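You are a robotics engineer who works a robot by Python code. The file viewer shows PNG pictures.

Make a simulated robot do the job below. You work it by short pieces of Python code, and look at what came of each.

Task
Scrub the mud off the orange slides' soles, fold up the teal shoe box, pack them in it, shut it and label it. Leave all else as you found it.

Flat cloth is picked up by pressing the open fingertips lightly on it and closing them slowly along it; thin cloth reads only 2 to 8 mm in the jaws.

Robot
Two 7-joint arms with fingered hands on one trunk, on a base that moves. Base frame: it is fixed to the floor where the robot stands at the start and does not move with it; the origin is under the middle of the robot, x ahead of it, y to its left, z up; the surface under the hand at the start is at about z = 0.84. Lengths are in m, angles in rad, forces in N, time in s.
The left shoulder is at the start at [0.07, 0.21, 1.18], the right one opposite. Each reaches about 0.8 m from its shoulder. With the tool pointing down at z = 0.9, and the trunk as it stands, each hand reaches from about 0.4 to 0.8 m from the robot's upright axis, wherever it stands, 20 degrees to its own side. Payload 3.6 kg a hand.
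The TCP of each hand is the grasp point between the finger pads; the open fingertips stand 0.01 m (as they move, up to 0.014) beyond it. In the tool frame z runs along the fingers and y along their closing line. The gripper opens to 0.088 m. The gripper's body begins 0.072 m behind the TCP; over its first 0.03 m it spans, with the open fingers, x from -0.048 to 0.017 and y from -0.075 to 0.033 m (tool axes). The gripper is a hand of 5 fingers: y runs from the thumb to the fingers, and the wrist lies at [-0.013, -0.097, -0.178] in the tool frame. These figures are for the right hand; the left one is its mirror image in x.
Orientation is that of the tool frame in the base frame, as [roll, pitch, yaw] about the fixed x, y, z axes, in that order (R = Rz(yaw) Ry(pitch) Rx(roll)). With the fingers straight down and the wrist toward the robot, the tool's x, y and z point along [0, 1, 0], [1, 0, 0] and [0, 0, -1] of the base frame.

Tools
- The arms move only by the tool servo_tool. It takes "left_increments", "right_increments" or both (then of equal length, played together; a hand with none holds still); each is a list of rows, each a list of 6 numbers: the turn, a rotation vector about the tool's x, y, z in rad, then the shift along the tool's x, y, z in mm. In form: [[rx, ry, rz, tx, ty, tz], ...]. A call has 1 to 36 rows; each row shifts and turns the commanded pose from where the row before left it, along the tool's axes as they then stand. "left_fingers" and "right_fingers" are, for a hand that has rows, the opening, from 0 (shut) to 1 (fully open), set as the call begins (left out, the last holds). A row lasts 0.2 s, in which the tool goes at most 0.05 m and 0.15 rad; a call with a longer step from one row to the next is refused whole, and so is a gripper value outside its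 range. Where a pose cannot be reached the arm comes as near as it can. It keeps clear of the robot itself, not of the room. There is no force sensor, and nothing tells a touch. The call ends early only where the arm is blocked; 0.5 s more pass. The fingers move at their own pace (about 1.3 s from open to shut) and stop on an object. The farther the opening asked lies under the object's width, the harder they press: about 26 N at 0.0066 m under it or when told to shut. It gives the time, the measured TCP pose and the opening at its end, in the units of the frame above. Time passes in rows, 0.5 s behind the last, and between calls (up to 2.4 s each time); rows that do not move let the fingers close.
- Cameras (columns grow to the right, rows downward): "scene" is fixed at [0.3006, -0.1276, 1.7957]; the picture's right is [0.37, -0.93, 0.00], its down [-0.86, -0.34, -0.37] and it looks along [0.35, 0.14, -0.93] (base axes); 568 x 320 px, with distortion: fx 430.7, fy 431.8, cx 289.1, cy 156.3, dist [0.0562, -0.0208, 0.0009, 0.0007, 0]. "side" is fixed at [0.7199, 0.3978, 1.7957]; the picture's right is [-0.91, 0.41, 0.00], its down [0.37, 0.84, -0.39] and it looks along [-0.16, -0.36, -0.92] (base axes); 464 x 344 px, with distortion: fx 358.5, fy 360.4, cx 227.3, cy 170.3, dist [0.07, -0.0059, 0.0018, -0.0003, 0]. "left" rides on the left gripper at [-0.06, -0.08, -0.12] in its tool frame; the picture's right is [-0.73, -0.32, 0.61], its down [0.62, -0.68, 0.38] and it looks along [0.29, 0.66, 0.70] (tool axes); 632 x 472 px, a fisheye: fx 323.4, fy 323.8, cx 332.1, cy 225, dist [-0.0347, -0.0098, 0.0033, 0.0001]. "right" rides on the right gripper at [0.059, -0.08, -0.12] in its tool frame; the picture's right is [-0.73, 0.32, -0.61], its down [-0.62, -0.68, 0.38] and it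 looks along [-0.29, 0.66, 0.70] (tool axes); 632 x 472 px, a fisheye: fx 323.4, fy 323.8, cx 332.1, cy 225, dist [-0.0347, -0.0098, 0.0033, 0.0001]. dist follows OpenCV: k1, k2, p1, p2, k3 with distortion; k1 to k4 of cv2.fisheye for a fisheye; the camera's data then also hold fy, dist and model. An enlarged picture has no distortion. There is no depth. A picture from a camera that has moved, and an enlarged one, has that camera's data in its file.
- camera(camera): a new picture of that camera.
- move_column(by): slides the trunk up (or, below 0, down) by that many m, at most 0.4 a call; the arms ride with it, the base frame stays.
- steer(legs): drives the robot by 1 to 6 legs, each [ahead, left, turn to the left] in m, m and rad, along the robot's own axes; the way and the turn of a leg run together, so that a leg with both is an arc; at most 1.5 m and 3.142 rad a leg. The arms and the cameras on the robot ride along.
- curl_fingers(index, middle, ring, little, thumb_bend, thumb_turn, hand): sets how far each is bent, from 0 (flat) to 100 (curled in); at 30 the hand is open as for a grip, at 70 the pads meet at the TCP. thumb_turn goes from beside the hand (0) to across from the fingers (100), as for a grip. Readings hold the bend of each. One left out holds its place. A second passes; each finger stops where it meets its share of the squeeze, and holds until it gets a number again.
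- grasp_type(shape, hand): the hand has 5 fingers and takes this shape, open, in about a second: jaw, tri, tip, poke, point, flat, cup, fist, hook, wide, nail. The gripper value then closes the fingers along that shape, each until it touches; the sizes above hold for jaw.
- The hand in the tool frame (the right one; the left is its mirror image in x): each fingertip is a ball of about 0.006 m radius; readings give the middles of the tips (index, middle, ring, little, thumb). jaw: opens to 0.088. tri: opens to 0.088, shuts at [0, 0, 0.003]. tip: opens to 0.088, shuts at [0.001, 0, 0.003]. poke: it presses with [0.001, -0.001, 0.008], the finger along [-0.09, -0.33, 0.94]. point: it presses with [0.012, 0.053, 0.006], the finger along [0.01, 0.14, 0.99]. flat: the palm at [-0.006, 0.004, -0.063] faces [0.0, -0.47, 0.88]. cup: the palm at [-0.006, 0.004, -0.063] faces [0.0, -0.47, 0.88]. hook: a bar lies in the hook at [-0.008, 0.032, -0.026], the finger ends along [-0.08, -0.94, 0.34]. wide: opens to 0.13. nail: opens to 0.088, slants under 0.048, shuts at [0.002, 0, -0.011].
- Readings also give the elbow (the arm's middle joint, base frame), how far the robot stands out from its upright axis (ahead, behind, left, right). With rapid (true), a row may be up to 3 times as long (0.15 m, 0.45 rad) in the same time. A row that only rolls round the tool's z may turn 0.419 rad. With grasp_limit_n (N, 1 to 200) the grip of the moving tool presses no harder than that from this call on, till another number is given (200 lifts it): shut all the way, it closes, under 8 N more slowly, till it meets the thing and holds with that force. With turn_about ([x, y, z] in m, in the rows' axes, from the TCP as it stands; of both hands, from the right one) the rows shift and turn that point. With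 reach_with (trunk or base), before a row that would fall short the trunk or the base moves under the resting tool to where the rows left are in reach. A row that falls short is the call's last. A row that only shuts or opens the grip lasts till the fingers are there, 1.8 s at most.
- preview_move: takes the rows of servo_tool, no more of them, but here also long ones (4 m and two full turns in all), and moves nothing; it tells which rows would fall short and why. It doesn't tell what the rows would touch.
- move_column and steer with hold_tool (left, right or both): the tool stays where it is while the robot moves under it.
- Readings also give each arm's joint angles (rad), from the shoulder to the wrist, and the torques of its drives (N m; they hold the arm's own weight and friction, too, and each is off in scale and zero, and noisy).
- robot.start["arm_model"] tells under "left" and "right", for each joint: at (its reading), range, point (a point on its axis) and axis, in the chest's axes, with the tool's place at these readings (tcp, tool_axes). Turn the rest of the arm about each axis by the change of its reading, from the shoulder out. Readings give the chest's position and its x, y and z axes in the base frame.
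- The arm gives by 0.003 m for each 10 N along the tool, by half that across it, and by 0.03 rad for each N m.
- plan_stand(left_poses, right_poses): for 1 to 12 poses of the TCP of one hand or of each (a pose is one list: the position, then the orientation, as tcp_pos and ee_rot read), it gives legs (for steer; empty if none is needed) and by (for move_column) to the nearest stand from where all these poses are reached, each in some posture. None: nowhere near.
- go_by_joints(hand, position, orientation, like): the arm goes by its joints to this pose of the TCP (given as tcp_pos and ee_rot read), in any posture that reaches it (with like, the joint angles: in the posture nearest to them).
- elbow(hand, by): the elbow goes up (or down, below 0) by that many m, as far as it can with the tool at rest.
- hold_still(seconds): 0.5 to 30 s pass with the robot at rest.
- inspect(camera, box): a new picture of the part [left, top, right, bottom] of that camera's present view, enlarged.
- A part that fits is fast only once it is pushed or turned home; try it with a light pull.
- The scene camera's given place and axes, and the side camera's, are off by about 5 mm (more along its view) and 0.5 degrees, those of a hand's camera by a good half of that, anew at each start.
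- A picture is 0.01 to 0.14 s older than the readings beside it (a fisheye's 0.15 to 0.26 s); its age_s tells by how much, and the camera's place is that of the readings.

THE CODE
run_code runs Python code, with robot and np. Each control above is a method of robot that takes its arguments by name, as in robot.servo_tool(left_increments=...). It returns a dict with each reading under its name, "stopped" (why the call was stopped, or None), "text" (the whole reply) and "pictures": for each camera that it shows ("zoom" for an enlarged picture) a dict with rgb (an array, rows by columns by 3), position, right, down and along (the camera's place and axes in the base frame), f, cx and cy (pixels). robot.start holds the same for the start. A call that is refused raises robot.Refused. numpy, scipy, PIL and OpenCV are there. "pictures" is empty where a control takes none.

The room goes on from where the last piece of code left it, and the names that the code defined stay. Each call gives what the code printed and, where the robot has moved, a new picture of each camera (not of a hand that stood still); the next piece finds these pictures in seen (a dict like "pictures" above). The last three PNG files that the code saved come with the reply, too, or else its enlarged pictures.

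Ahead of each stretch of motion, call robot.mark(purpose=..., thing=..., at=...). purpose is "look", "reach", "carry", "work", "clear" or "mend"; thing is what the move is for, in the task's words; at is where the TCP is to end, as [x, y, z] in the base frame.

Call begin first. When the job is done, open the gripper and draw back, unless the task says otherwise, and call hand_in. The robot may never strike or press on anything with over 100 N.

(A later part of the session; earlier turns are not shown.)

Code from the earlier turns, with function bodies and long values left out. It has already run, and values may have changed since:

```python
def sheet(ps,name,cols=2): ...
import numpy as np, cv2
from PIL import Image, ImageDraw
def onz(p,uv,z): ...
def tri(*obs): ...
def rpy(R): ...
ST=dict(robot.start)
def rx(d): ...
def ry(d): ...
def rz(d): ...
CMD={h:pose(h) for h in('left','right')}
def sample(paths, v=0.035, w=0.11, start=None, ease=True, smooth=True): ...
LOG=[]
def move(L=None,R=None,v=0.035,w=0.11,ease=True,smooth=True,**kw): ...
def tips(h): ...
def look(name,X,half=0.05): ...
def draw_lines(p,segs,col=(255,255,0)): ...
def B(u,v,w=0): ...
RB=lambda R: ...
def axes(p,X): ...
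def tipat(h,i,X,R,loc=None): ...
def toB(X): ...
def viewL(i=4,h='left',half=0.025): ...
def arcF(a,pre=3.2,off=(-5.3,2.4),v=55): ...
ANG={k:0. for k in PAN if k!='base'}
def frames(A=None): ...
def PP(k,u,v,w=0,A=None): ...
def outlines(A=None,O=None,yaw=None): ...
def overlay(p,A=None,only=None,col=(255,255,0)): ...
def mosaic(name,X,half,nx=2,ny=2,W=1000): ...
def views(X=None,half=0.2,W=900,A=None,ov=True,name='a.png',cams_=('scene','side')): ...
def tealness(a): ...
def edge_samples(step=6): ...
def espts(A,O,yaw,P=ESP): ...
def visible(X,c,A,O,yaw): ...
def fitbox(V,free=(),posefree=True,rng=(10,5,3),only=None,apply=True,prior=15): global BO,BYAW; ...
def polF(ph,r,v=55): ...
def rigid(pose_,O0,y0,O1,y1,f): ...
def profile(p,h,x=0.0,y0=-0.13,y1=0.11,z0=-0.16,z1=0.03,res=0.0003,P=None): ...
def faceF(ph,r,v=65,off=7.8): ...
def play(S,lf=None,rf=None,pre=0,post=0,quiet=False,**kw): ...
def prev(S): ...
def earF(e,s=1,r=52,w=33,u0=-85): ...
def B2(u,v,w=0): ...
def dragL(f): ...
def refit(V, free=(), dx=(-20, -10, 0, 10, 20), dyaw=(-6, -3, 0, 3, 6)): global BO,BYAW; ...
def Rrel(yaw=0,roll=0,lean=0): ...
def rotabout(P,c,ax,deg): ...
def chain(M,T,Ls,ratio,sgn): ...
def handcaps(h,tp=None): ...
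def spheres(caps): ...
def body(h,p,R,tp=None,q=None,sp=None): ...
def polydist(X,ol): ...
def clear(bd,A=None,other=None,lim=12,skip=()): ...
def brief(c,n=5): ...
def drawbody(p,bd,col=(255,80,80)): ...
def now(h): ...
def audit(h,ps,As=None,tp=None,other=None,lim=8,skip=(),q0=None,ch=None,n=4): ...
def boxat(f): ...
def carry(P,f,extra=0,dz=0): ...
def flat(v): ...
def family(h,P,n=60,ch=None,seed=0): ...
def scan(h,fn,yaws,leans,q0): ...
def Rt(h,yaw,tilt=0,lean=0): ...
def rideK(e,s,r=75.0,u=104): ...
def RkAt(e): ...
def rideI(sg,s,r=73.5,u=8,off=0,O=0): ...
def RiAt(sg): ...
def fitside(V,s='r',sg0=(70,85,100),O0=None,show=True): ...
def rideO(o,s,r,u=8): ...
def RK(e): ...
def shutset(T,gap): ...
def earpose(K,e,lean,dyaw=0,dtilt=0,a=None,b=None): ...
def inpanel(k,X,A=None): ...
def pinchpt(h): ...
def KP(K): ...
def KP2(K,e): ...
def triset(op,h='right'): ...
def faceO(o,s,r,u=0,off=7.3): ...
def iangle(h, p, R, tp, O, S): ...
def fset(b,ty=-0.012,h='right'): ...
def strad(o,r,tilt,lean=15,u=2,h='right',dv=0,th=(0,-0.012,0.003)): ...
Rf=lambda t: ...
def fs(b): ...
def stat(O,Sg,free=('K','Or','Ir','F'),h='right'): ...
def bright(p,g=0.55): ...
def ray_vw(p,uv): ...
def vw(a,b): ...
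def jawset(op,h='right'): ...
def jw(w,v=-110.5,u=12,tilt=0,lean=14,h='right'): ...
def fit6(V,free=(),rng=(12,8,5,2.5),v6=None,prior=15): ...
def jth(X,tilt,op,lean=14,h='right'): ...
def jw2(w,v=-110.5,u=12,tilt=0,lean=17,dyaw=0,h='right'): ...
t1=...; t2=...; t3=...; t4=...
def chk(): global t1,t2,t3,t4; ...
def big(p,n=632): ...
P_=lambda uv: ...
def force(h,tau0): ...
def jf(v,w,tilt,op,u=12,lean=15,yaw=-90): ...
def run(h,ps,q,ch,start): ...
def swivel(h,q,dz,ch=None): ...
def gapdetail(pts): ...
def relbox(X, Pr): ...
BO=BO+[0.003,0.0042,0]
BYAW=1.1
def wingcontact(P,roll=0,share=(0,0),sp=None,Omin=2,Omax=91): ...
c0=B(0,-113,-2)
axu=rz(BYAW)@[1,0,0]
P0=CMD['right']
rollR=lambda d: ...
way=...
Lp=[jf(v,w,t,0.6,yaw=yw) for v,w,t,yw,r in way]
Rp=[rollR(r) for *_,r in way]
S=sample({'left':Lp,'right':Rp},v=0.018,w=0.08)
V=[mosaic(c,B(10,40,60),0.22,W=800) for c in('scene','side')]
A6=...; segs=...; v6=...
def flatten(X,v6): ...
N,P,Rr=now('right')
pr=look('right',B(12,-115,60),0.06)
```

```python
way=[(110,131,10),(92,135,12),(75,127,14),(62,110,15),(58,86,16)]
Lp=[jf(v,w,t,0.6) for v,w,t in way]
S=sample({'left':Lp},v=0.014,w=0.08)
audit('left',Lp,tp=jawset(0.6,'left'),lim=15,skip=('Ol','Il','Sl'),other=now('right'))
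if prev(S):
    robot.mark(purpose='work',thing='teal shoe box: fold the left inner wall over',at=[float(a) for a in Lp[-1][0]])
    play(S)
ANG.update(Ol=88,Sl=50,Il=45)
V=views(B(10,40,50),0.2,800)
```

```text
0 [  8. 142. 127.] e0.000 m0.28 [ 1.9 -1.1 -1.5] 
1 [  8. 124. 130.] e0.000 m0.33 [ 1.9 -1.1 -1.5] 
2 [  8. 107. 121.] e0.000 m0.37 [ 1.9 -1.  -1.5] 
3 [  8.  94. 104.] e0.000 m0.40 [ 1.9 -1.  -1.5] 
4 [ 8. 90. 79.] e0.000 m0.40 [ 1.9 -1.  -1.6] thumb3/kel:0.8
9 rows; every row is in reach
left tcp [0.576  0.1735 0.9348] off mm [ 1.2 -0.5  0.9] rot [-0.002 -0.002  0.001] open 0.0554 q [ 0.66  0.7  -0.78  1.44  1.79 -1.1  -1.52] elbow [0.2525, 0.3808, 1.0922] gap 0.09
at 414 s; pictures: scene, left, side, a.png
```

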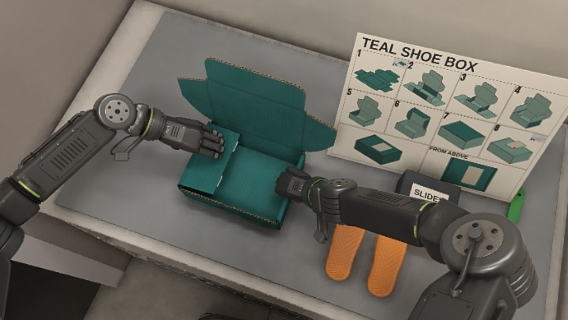

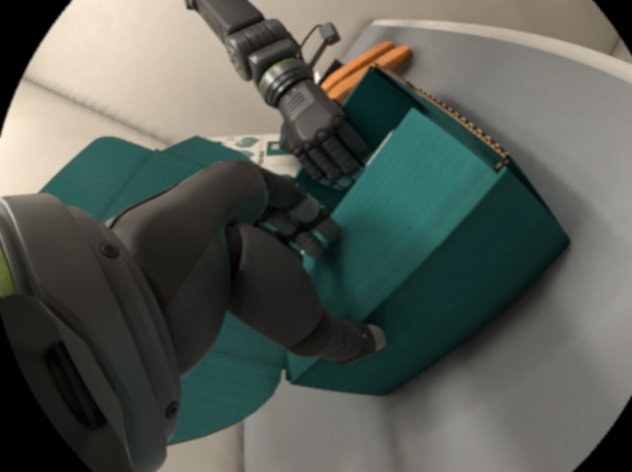

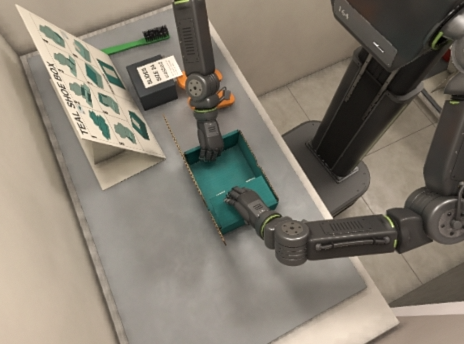

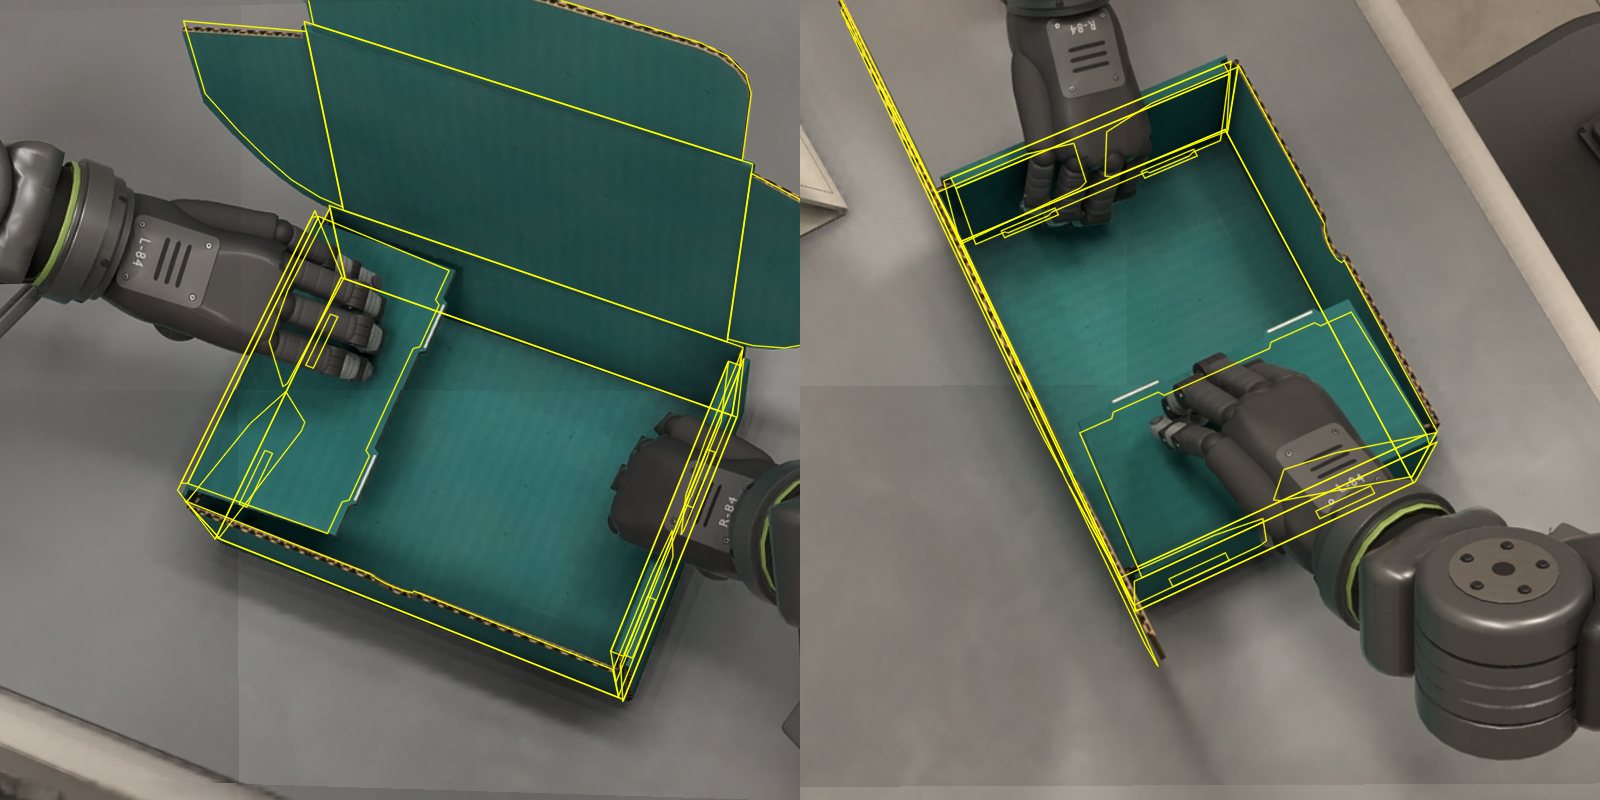

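```python
ANG.update(Ol=92,Sl=45,Il=45)
v6,A6,segs=fit6(V,free=('Ol','Sl','Il','K','F'),v6=[0,-1,0,0.3,0,-1])
sheet([draw_lines(p,segs,(255,255,0)) for p in V],'a.png')
print(np.round(toB(tips('left'))),ST['left_bend'],np.round(toB(tips('right'))),ST['right_bend'])
```

```text
dx dy dyaw roll pitch dz [-0.44 -2.59  0.61 -0.33 -0.12 -1.9 ] {'Ol': (88.8, '7/25'), 'Sl': (49.0, '3/4'), 'Il': (40.5, '66/75'), 'K': (85.2, '0/0'), 'F': (87.5, '38/42')} inl 229/290
[[  6.  53.  86.]
 [ 21.  57.  88.]
 [ 32.  59.  95.]
 [ 41.  62. 107.]
 [ 11. 120.  68.]] [42.0, 45.0, 46.0, 45.0, 46.0, 100.0] [[   7. -105.    8.]
 [  20. -104.   11.]
 [  34. -105.   18.]
 [  42. -103.   31.]
 [  15. -123.    9.]] [71.0, 69.0, 69.0, 69.0, 64.0, 100.0]
at 414 s; pictures: a.png
```

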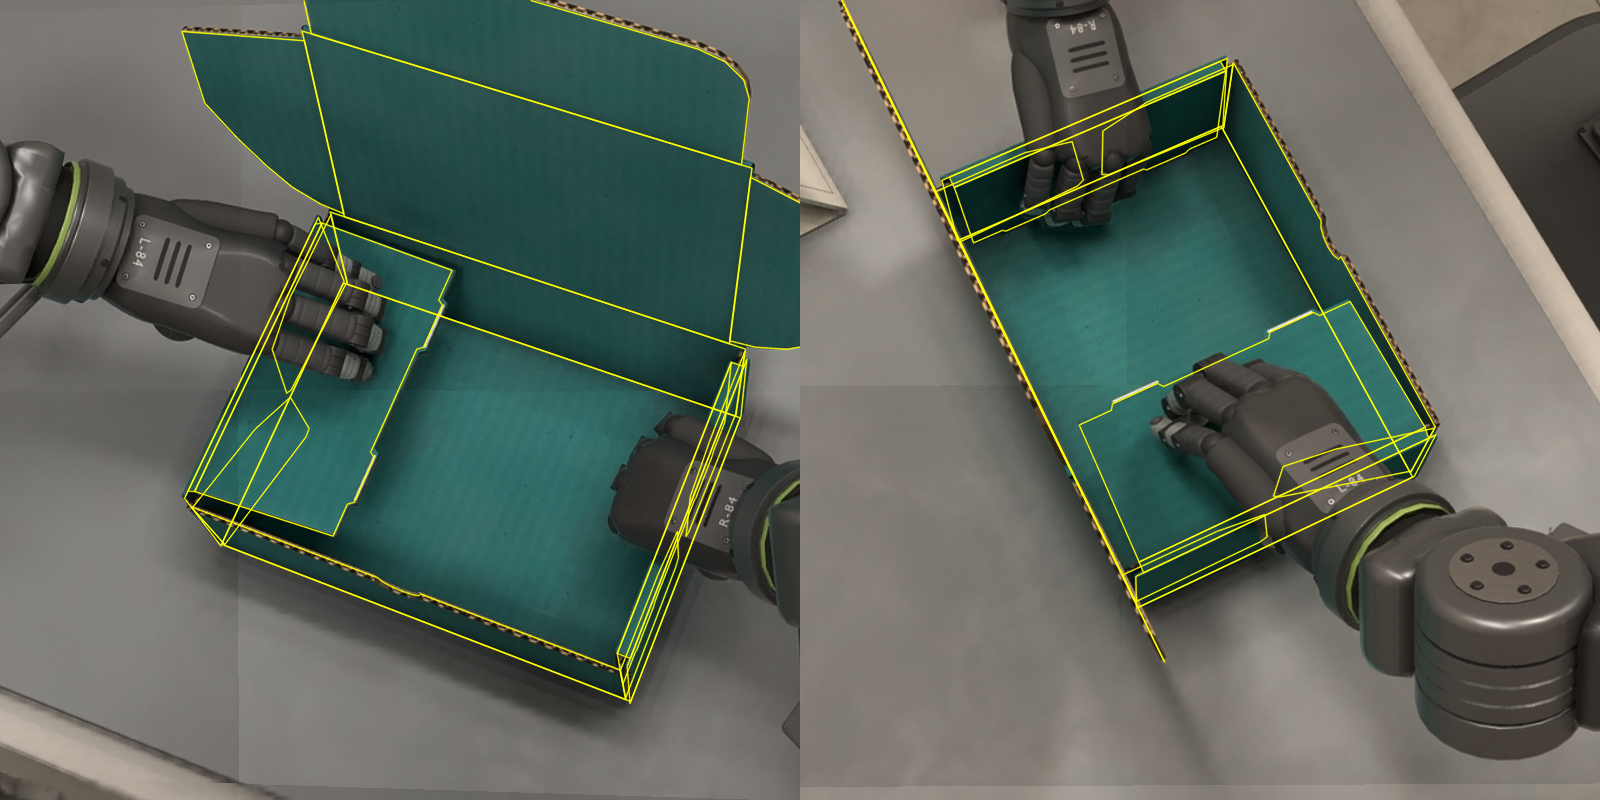

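```python
BO=BO+[-0.0004,-0.0022,0]; BYAW+=0.6; ANG.update(A6)
Lp=[jw2(60,94.5,10,14,16,0,'left'),jw2(40,97,10,12,17,0,'left')]
tp=jawset(0.6,'left')
for P in Lp: print(iangle('left',*P,tp,90,70))
audit('left',Lp,tp=tp,As=[dict(Ol=90,Sl=60,Il=50),dict(Ol=90,Sl=70,Il=65)],lim=8,other=now('right'),n=6)
S=sample({'left':Lp},v=0.012,w=0.08)
if prev(S):
    robot.mark(purpose='work',thing='teal shoe box: turn the left inner wall down',at=[float(a) for a in Lp[-1][0]])
    play(S)
ANG.update(Ol=90,Sl=70,Il=62)
def chkL():
    global t1,t2,t3,t4
    print(ST['left_opening'],ST['left_bend'],ST['left_joint torques']); print(np.round(toB(tips('left')),1))
    t1=look('right',B(0,100,45),0.08); t2=look('left',B(-45,110,70),0.05); t3=look('scene',B(-30,100,25),0.065); t4=look('scene',B(45,100,25),0.065)
    sheet([bright(t1),bright(t2)],'a.png'); sheet([bright(t3),bright(t4)],'b.png')
chkL()
```

```text
(np.float64(43.33236891815295), np.float64(45.406700207179))
(np.float64(65.33006393592095), np.float64(52.71136295299693))
0 [ 9. 94. 60.] e0.000 m0.38 [ 1.8 -1.  -1.6] index3/Il:-7.1 middle3/Il:-4.4 ring3/Il:1.2 thumb3/Ol:3.1 thumb3/kel:4.9 index2/Il:7.2
1 [ 9. 97. 40.] e0.000 m0.42 [ 1.8 -1.  -1.6] index3/Il:-3.6 middle3/Il:-1.4 ring3/Il:2.4 thumb0/Ol:5.3 thumb3/Ol:6 thumb0/Sl:6
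5 rows; every row is in reach
left tcp [0.5755 0.178  0.8963] off mm [ 1.6 -1.1  1.8] rot [-0.007 -0.004 -0.001] open 0.0521 q [ 0.61  0.69 -0.8   1.41  1.71 -1.03 -1.57] elbow [0.2475, 0.378, 1.0823] gap 0.10
0.0521 [49.0, 45.0, 46.0, 46.0, 46.0, 100.0] [8.35, 3.18, 3.01, 2.42, -0.14, 0.11, -0.03]
[[  6.8  65.1  44.1]
 [ 21.6  63.5  47.4]
 [ 32.5  65.1  55.5]
 [ 42.   67.3  68.6]
 [ 12.1 127.2  31.8]]
at 416 s; pictures: scene, left, side, a.png, b.png
```

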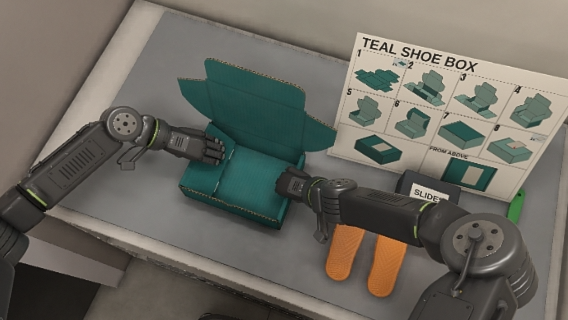

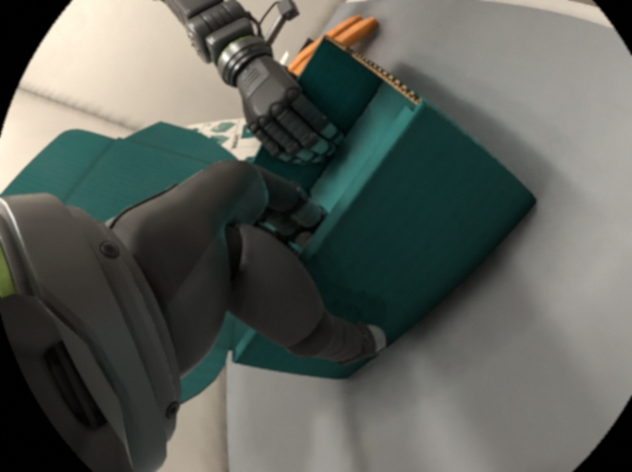

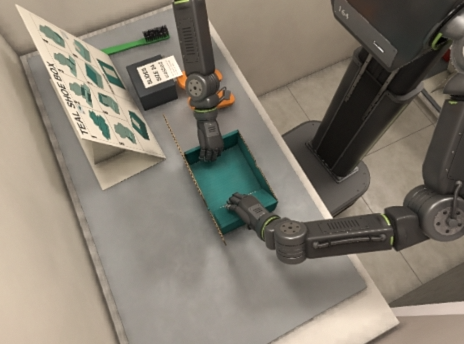

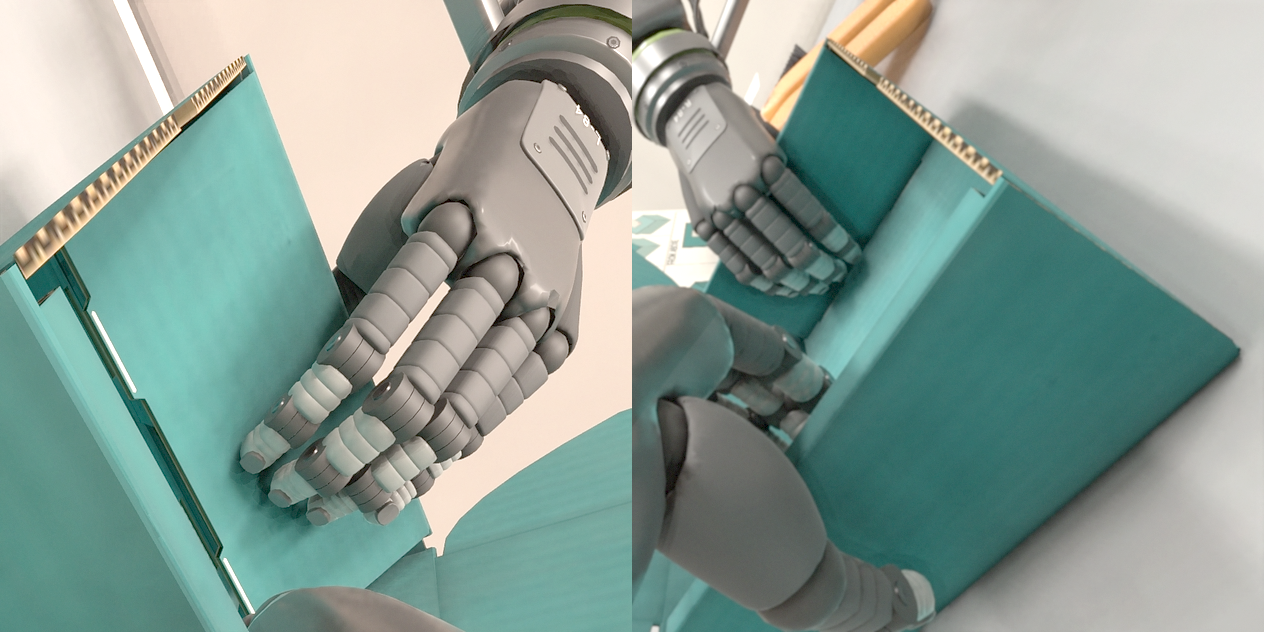

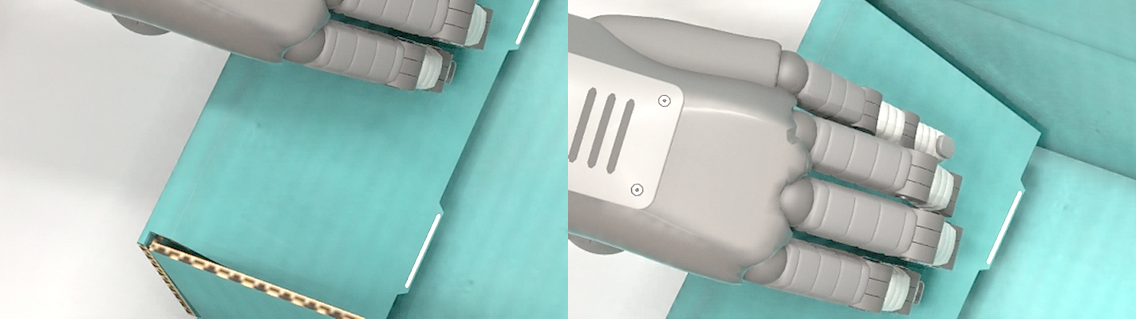

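```python
Lp=[jw2(32,102,11,11,17,0,'left'),jw2(26,106,12,11,17,0,'left')]
tp=jawset(0.3,'left')
for P in Lp: print(iangle('left',*P,tp,90,80))
audit('left',Lp,tp=tp,As=[dict(Ol=90,Sl=80,Il=80)]*2,lim=8,other=now('right'),n=6)
S=sample({'left':Lp},v=0.006,w=0.08)
if prev(S):
    robot.mark(purpose='work',thing='teal shoe box: turn the left inner wall down',at=[float(a) for a in Lp[-1][0]])
    play(S,lf=0.3)
ANG.update(Ol=90,Sl=80,Il=80)
chkL()
```

```text
(np.float64(79.006553060566), np.float64(48.18952361010706))
(np.float64(85.46940730052634), np.float64(51.865901115679925))
0 [ 10. 102.  32.] e0.000 m0.40 [ 1.7 -1.  -1.6] thumb3/Ol:-1.8 index3/Il:-1.2 middle3/Il:-0.6 thumb3/kel:-0 ring3/Il:0.5 little3/Il:3.9
1 [ 11. 106.  26.] e0.000 m0.41 [ 1.8 -1.  -1.6] index3/Il:-7 middle3/Il:-6.4 ring3/Il:-5.3 little3/Il:-1.9 palm/Sl:0.9 palm/Il:1
4 rows; every row is in reach
left tcp [0.5759 0.1876 0.8808] off mm [ 0.2 -0.5  0.3] rot [-0.002 -0.005 -0.002] open 0.0268 q [ 0.61  0.68 -0.8   1.36  1.71 -1.03 -1.62] elbow [0.2434, 0.3705, 1.0815] gap 0.10
0.0268 [59.0, 59.0, 58.0, 62.0, 59.0, 100.0] [9.8, 3.11, 3.83, 3.33, 0.27, 0.29, -0.02]
[[  7.5  87.1  25.1]
 [ 20.4  87.2  29.3]
 [ 33.   87.   38.1]
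 [ 43.1  92.7  48.7]
 [ 12.7 120.   22.4]]
at 417 s; pictures: scene, left, side, a.png, b.png
```

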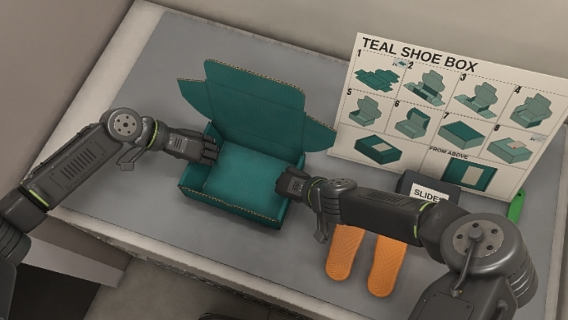

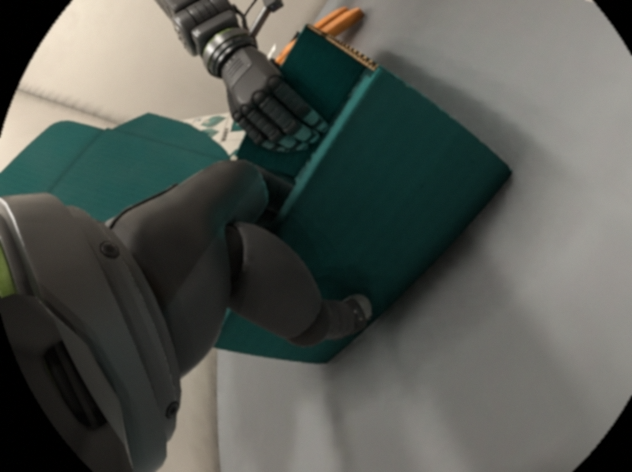

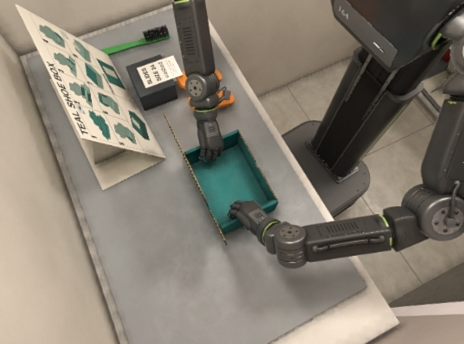

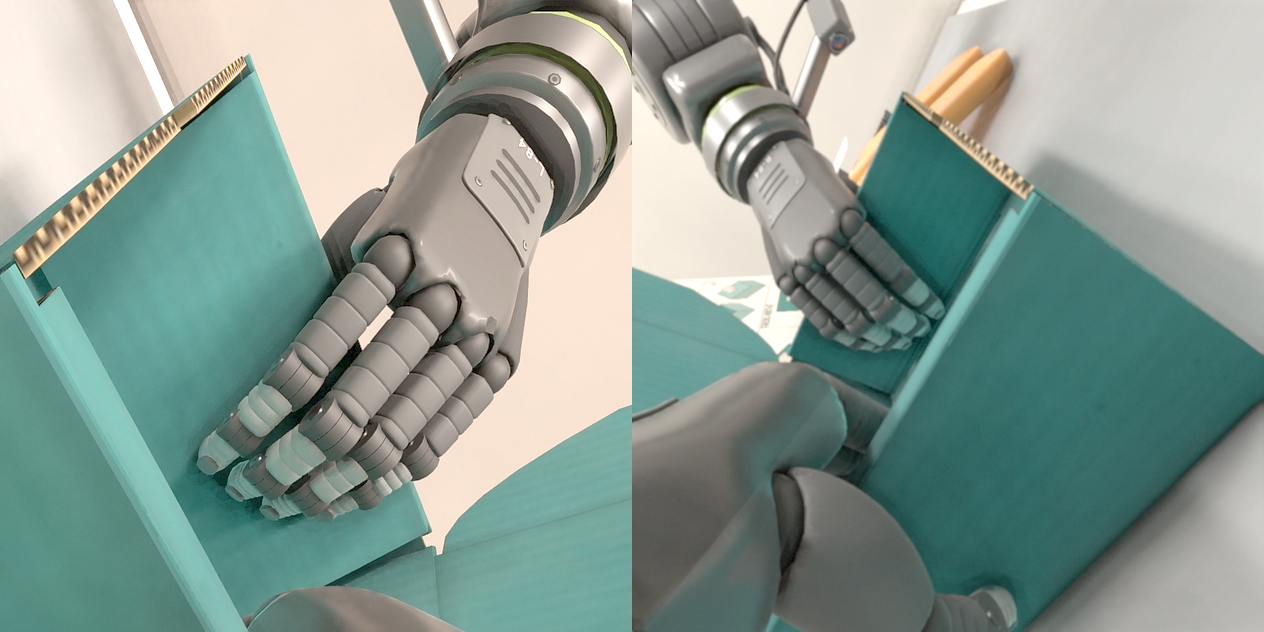

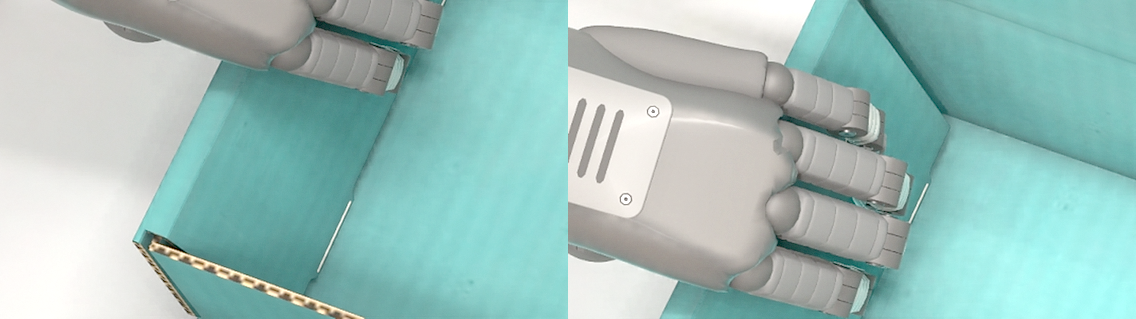

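```python
Lp=[jw2(22,109.5,12,11,17,0,'left')]
robot.mark(purpose='work',thing='teal shoe box: press the left inner wall out against the ears',at=[float(a) for a in Lp[-1][0]])
move(L=Lp,v=0.002,lf=0.0,grasp_limit_n=13,post=1)
tauL0=list(ST['left_joint torques'])
ANG.update(Ol=90,Sl=90,Il=90,fel=90,kel=90)
chkL(); print(ST['right_opening'],ST['right_bend'])
```

```text
left tcp [0.5769 0.1882 0.8812] off mm [ 1.4 -3.4  4.7] rot [-0.006 -0.01  -0.005] open 0.0224 q [ 0.61  0.67 -0.79  1.35  1.72 -1.04 -1.64] elbow [0.2434, 0.3705, 1.0815] gap 0.10
0.0224 [59.0, 59.0, 59.0, 63.0, 61.0, 100.0] [7.03, 5.45, 3.13, -0.43, -0.92, 0.13, -0.1]
[[  8.5  87.7  25.6]
 [ 21.3  87.7  29.8]
 [ 34.2  89.   36.7]
 [ 43.9  94.5  49.9]
 [ 12.7 118.2  23.2]]
0.0066 [71.0, 69.0, 68.0, 69.0, 65.0, 100.0]
at 419 s; pictures: scene, left, side, a.png, b.png
```

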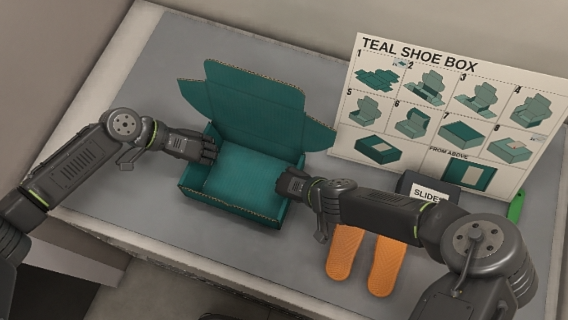

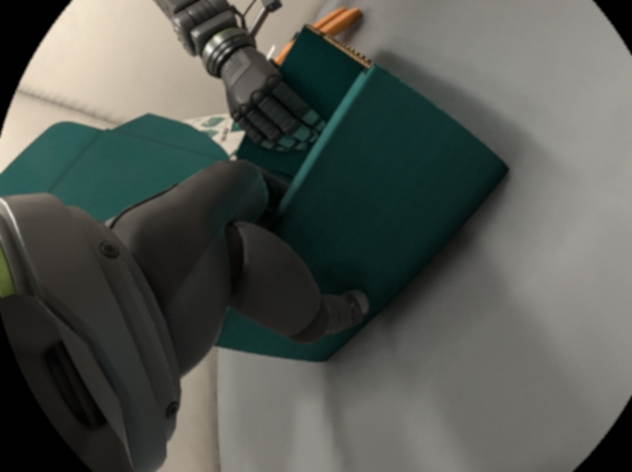

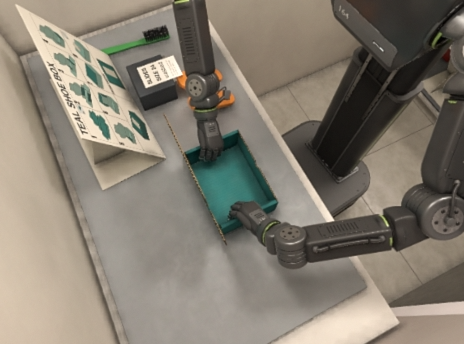

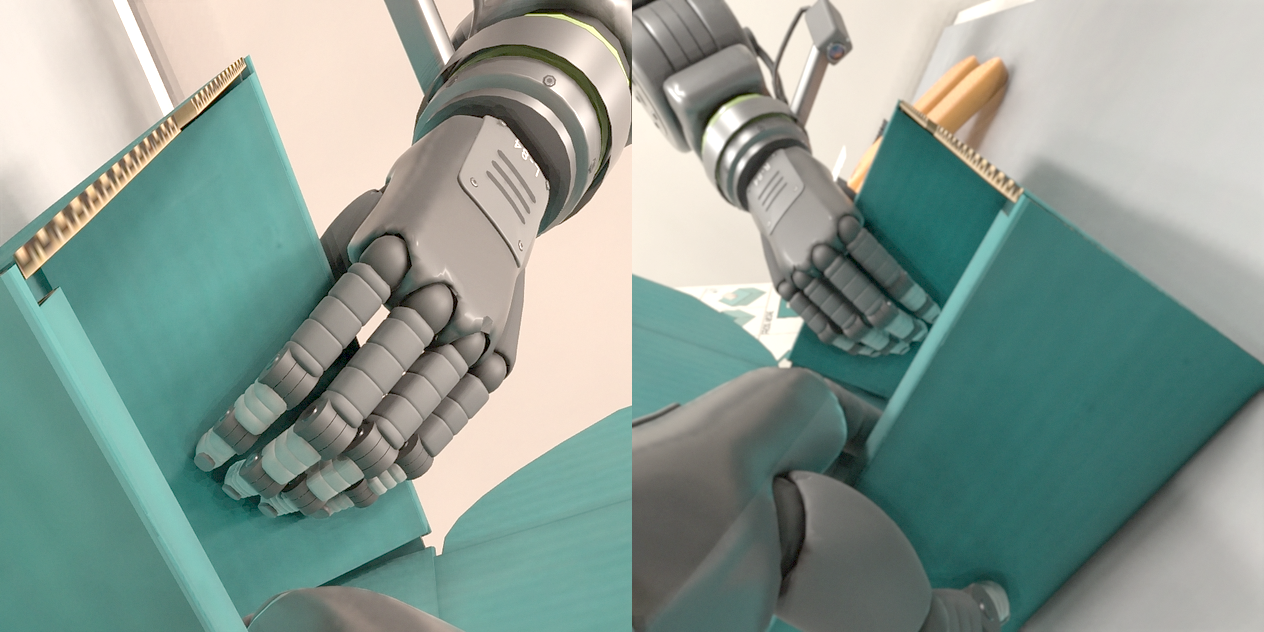

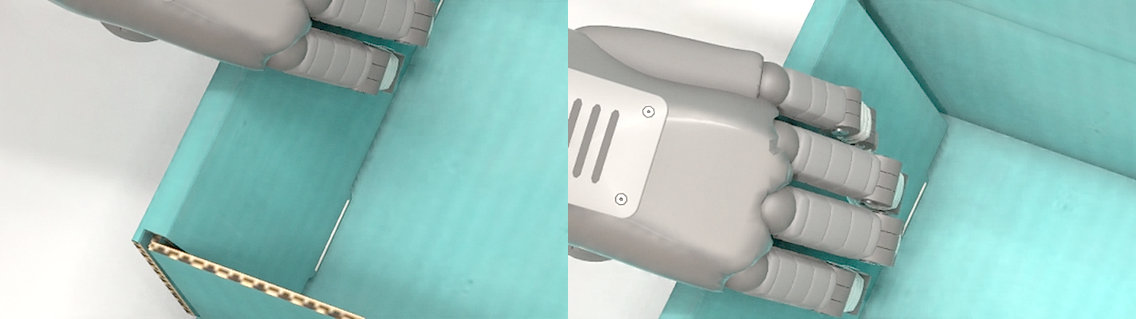

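```python
Lp=[jw2(29,109.5,12,11,17,0,'left')]
robot.mark(purpose='work',thing='teal shoe box: press the left inner wall out against the ears',at=[float(a) for a in Lp[-1][0]])
move(L=Lp,v=0.003,lf=0.0,grasp_limit_n=22,post=1)
tauL0=list(ST['left_joint torques'])
chkL(); print(ST['right_opening'],ST['right_bend'])
```

```text
left tcp [0.577  0.1904 0.8835] off mm [ 1.5 -1.2 -0. ] rot [-0.002 -0.005 -0.004] open 0.0148 q [ 0.61  0.68 -0.79  1.36  1.71 -1.04 -1.63] elbow [0.2466, 0.3729, 1.082] gap 0.10
0.0148 [63.0, 63.0, 62.0, 64.0, 63.0, 100.0] [10.11, 3.78, 4.7, 3.06, 0.25, 0.53, 0.04]
[[  8.4  93.2  27.2]
 [ 21.3  93.9  31. ]
 [ 34.6  94.8  38.5]
 [ 43.6  97.9  51.3]
 [ 12.3 119.1  26.1]]
0.0066 [71.0, 69.0, 68.0, 69.0, 65.0, 100.0]
at 421 s; pictures: scene, left, side, a.png, b.png
```

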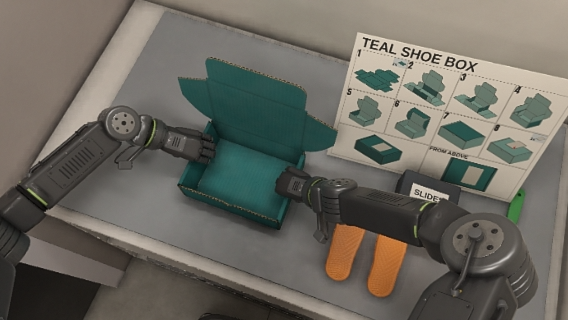

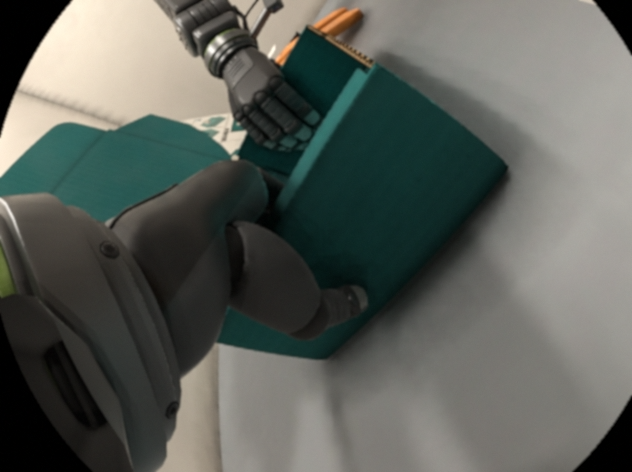

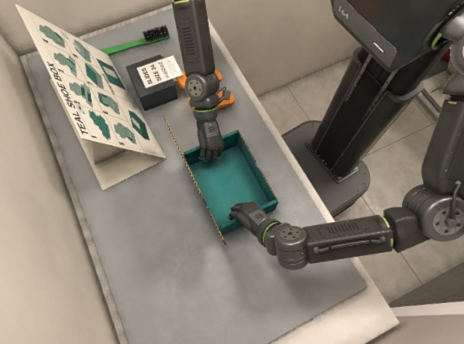

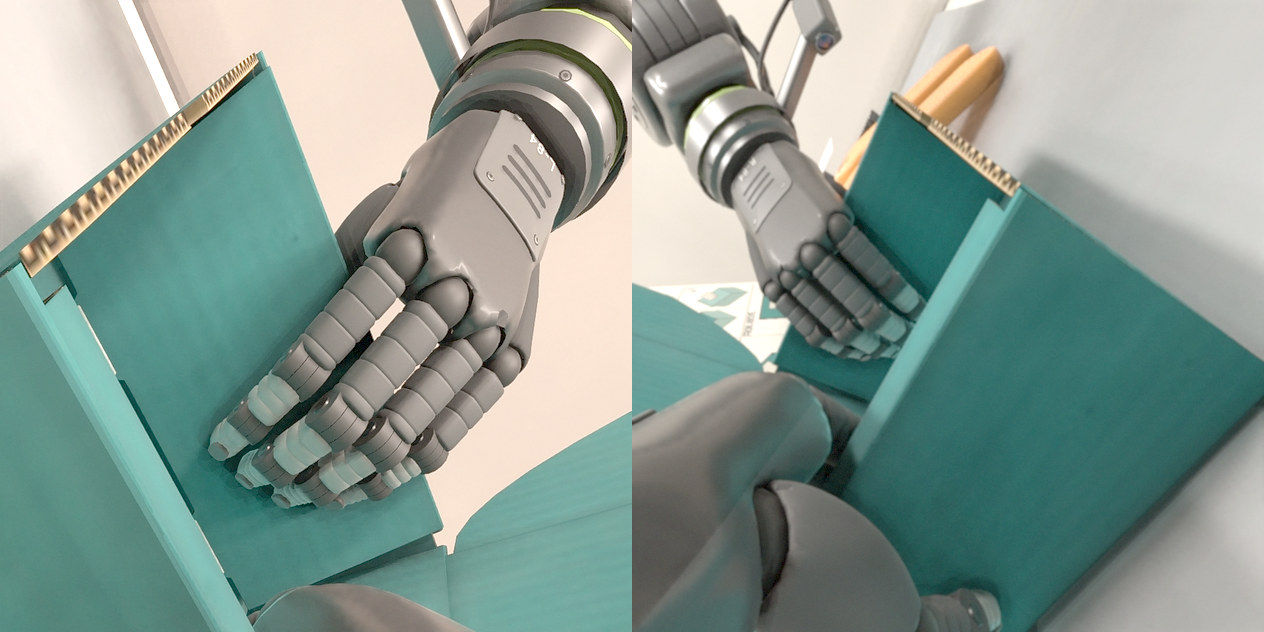

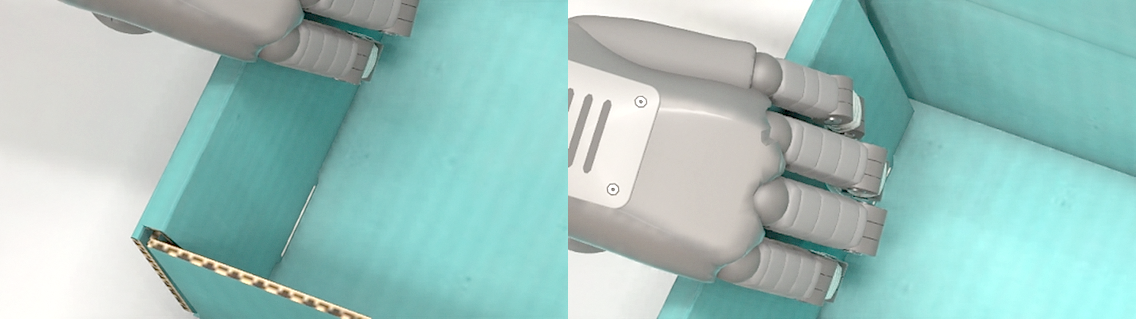

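```python
V=[mosaic(c,B(0,20,40),0.16,W=800) for c in('scene','side')]
ANG.update(Ol=90,Sl=75,Il=102)
v6,A6,segs=fit6(V,free=('K','F'),v6=[0,-1,0,0.8,0,0])
z1=look('scene',B(-42,100,5),0.035); z2=look('right',B(-42,100,5),0.035); z3=look('right',B(42,100,5),0.035)
def slots6(v6):
    R=rz(BYAW+v6[2])@rx(v6[3])@ry(v6[4]); O=BO+np.array([v6[0],v6[1],v6[5]])/1000; out=[]
    for s in(1,-1):
        for a,b in((-58,-26),(26,58)):
            c=[R@np.array(x)/1000+O for x in((a,s*105,0),(b,s*105,0),(b,s*109.5,0),(a,s*109.5,0))]; out+=[(c[i],c[(i+1)%4]) for i in range(4)]
    return out
sheet([draw_lines(p,segs,(255,255,0)) for p in V],'a.png')
sheet([draw_lines(bright(z1),slots6(v6),(255,0,0))],'b.png'); sheet([bright(z2),bright(z3)],'c.png')
```

```text
dx dy dyaw roll pitch dz [-2.62 -2.12 -0.21 -0.02  1.84 -8.24] {'K': (84.8, '0/0'), 'F': (90.0, '74/76')} inl 153/216
at 421 s; pictures: a.png, b.png, c.png
```

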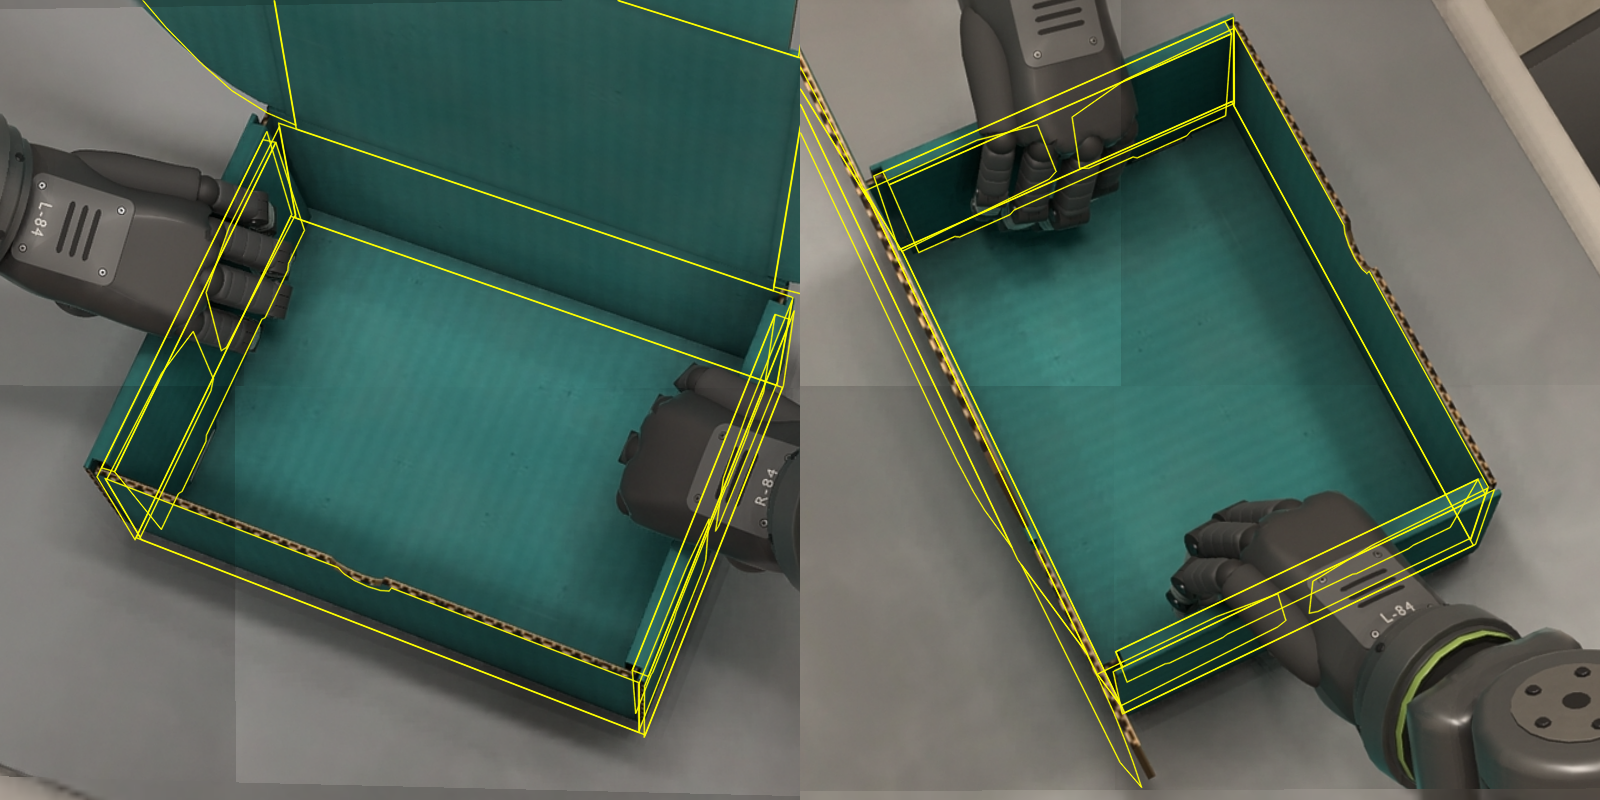

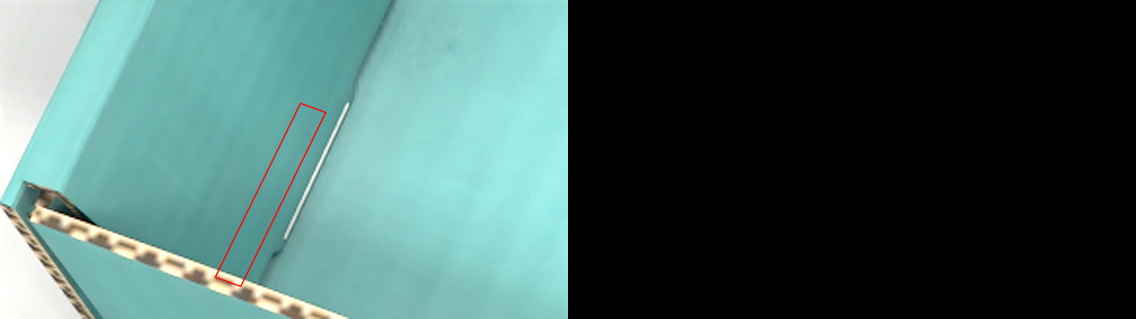

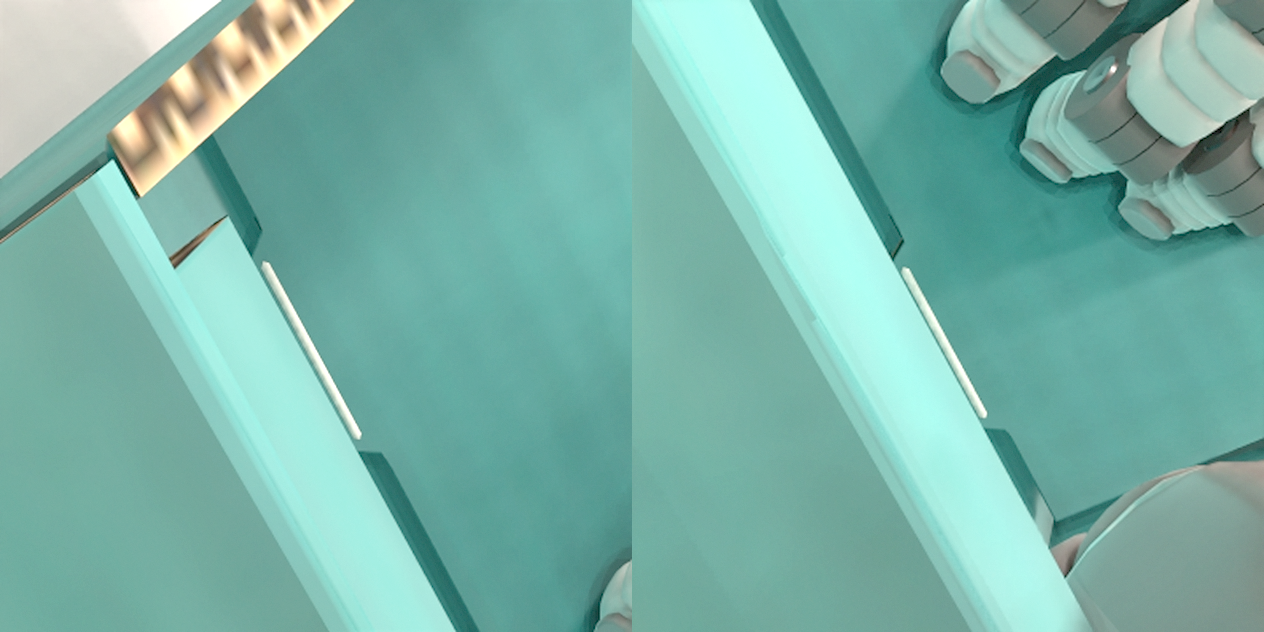

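```python
for a,b in(((286,238),(265,262)),((348,103),(358,437))):
    X,e=tri((z1,a),(z2,b)); print(np.round(toB(X),1),e, np.round(toB(onz(z1,a,0.8548+0.001)),1))
# outer top corner of O at the front, and ridge
print('O top front corner',np.round(toB(onz(z1,(1,204),0.8548+0.075)),1),'F top left',np.round(toB(onz(z1,(33,213),0.8548+0.074)),1))
for l in LOG[-30:]: print(l['clock'],l['right_opening'],np.round(l['right_tcp_pos'],4),l['right_bend'],'|',l['left_opening'])
```

```text
[-53.8  95.4   7. ] [0.0003 0.0003] [-52.1  97.3   1. ]
[-29.6  95.8   6.7] [0.0003 0.0003] [-27.8  97.6   1. ]
O top front corner [-79.2 115.7  75. ] F top left [-78.6 111.1  74. ]
354.8 0.0421 [0.5603 0.0936 0.9111] [32.0, 30.0, 95.0, 96.0, 69.0, 99.0] | 0.0002
359.1 0.0139 [0.5586 0.0965 0.9076] [62.0, 63.0, 95.0, 96.0, 67.0, 99.0] | 0.0002
361.1 0.0095 [0.5585 0.0988 0.9013] [71.0, 71.0, 95.0, 96.0, 68.0, 99.0] | 0.0002
363.1 0.0059 [0.5577 0.1012 0.8931] [74.0, 74.0, 95.0, 96.0, 69.0, 100.0] | 0.0002
366.2 0.004 [0.5582 0.0992 0.8881] [76.0, 76.0, 96.0, 96.0, 69.0, 100.0] | 0.0002
370.5 0.0073 [0.5556 0.0985 0.8834] [79.0, 79.0, 93.0, 94.0, 70.0, 100.0] | 0.0002
374.8 0.0444 [0.5626 0.0944 0.9204] [57.0, 56.0, 93.0, 84.0, 45.0, 99.0] | 0.0002
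378.1 0.0861 [0.5683 0.0922 0.9382] [31.0, 30.0, 29.0, 31.0, 29.0, 97.0] | 0.0002
379.9 0.052 [0.5723 0.1132 0.9244] [50.0, 49.0, 46.0, 46.0, 43.0, 100.0] | 0.0002
382.4 0.0513 [0.5714 0.1107 0.896 ] [48.0, 46.0, 46.0, 46.0, 47.0, 99.0] | 0.0002
384.1 0.0254 [0.5703 0.1006 0.8805] [63.0, 59.0, 62.0, 62.0, 60.0, 100.0] | 0.0002
385.0 0.0177 [0.5688 0.0992 0.8793] [66.0, 66.0, 66.0, 66.0, 63.0, 100.0] | 0.0002
386.6 0.01 [0.5703 0.0986 0.8769] [70.0, 70.0, 69.0, 70.0, 64.0, 100.0] | 0.0002
387.6 0.01 [0.5696 0.0993 0.8722] [70.0, 71.0, 70.0, 70.0, 64.0, 100.0] | 0.0002
388.7 0.0099 [0.5691 0.0994 0.8701] [71.0, 71.0, 70.0, 70.0, 64.0, 100.0] | 0.0002
390.6 0.0117 [0.5673 0.1004 0.8665] [71.0, 70.0, 69.0, 70.0, 64.0, 100.0] | 0.0002
392.0 0.0118 [0.5676 0.1001 0.8646] [71.0, 70.0, 70.0, 70.0, 64.0, 100.0] | 0.0002
394.2 0.0186 [0.568  0.1015 0.8814] [70.0, 66.0, 67.0, 67.0, 61.0, 100.0] | 0.0002
396.0 0.0117 [0.5652 0.0986 0.8699] [71.0, 70.0, 69.0, 68.0, 62.0, 100.0] | 0.0002
397.3 0.0122 [0.5661 0.0995 0.8671] [71.0, 70.0, 69.0, 68.0, 62.0, 100.0] | 0.0002
399.0 0.0121 [0.565  0.0992 0.865 ] [71.0, 70.0, 70.0, 68.0, 62.0, 100.0] | 0.0002
399.9 0.0114 [0.5674 0.099  0.8671] [71.0, 70.0, 69.0, 68.0, 63.0, 100.0] | 0.0002
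401.4 0.0103 [0.5675 0.0987 0.8672] [71.0, 70.0, 69.0, 68.0, 63.0, 100.0] | 0.0229
407.6 0.0071 [ 0.5783 -0.0269  0.8676] [70.0, 69.0, 68.0, 68.0, 65.0, 100.0] | 0.0531
411.3 0.0076 [ 0.5804 -0.0263  0.866 ] [71.0, 70.0, 70.0, 69.0, 65.0, 100.0] | 0.0531
413.6 0.007 [ 0.5806 -0.0266  0.8657] [71.0, 69.0, 69.0, 69.0, 64.0, 100.0] | 0.0554
415.9 0.0071 [ 0.5808 -0.0266  0.8658] [71.0, 70.0, 68.0, 69.0, 64.0, 100.0] | 0.0521
417.3 0.0067 [ 0.5809 -0.0266  0.8659] [71.0, 70.0, 68.0, 69.0, 65.0, 100.0] | 0.0268
418.5 0.0066 [ 0.5807 -0.0267  0.8659] [71.0, 69.0, 68.0, 69.0, 65.0, 100.0] | 0.0224
420.1 0.0066 [ 0.5805 -0.0264  0.8654] [71.0, 69.0, 68.0, 69.0, 65.0, 100.0] | 0.0148
at 421 s; pictures: none, as the robot has not moved
```

```python
r=robot.camera(camera='left'); print(r.get('left_opening'),r.get('left_bend'))
Lp=[jw2(26,109,12,15,17,0,'left')]
robot.mark(purpose='work',thing='teal shoe box: press the left inner wall out against the ears',at=[float(a) for a in Lp[-1][0]])
move(L=Lp,v=0.003,w=0.03,lf=0.0,grasp_limit_n=200,post=1)
print(ST['left_opening'],ST['left_bend']); print(np.round(toB(tips('left')),1))
z1=look('scene',B(-42,100,5),0.035); z2=look('right',B(-42,100,5),0.035); z3=look('right',B(42,100,5),0.035)
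sheet([bright(z1)],'b.png'); sheet([bright(z2),bright(z3)],'c.png')
```

```text
None None
left tcp [0.5776 0.1915 0.8804] off mm [ 2.   0.4 -0.1] rot [ 0.009 -0.003 -0.002] open 0.0088 q [ 0.59  0.66 -0.76  1.31  1.78 -1.06 -1.69] elbow [0.2431, 0.371, 1.0787] gap 0.10
0.0088 [70.0, 68.0, 66.0, 65.0, 65.0, 100.0]
[[  8.2  99.8  24.1]
 [ 21.6 100.3  29.2]
 [ 33.6  99.1  35. ]
 [ 44.7 100.6  48.3]
 [ 12.7 117.3  22.5]]
at 422 s; pictures: scene, left, side, b.png, c.png
```

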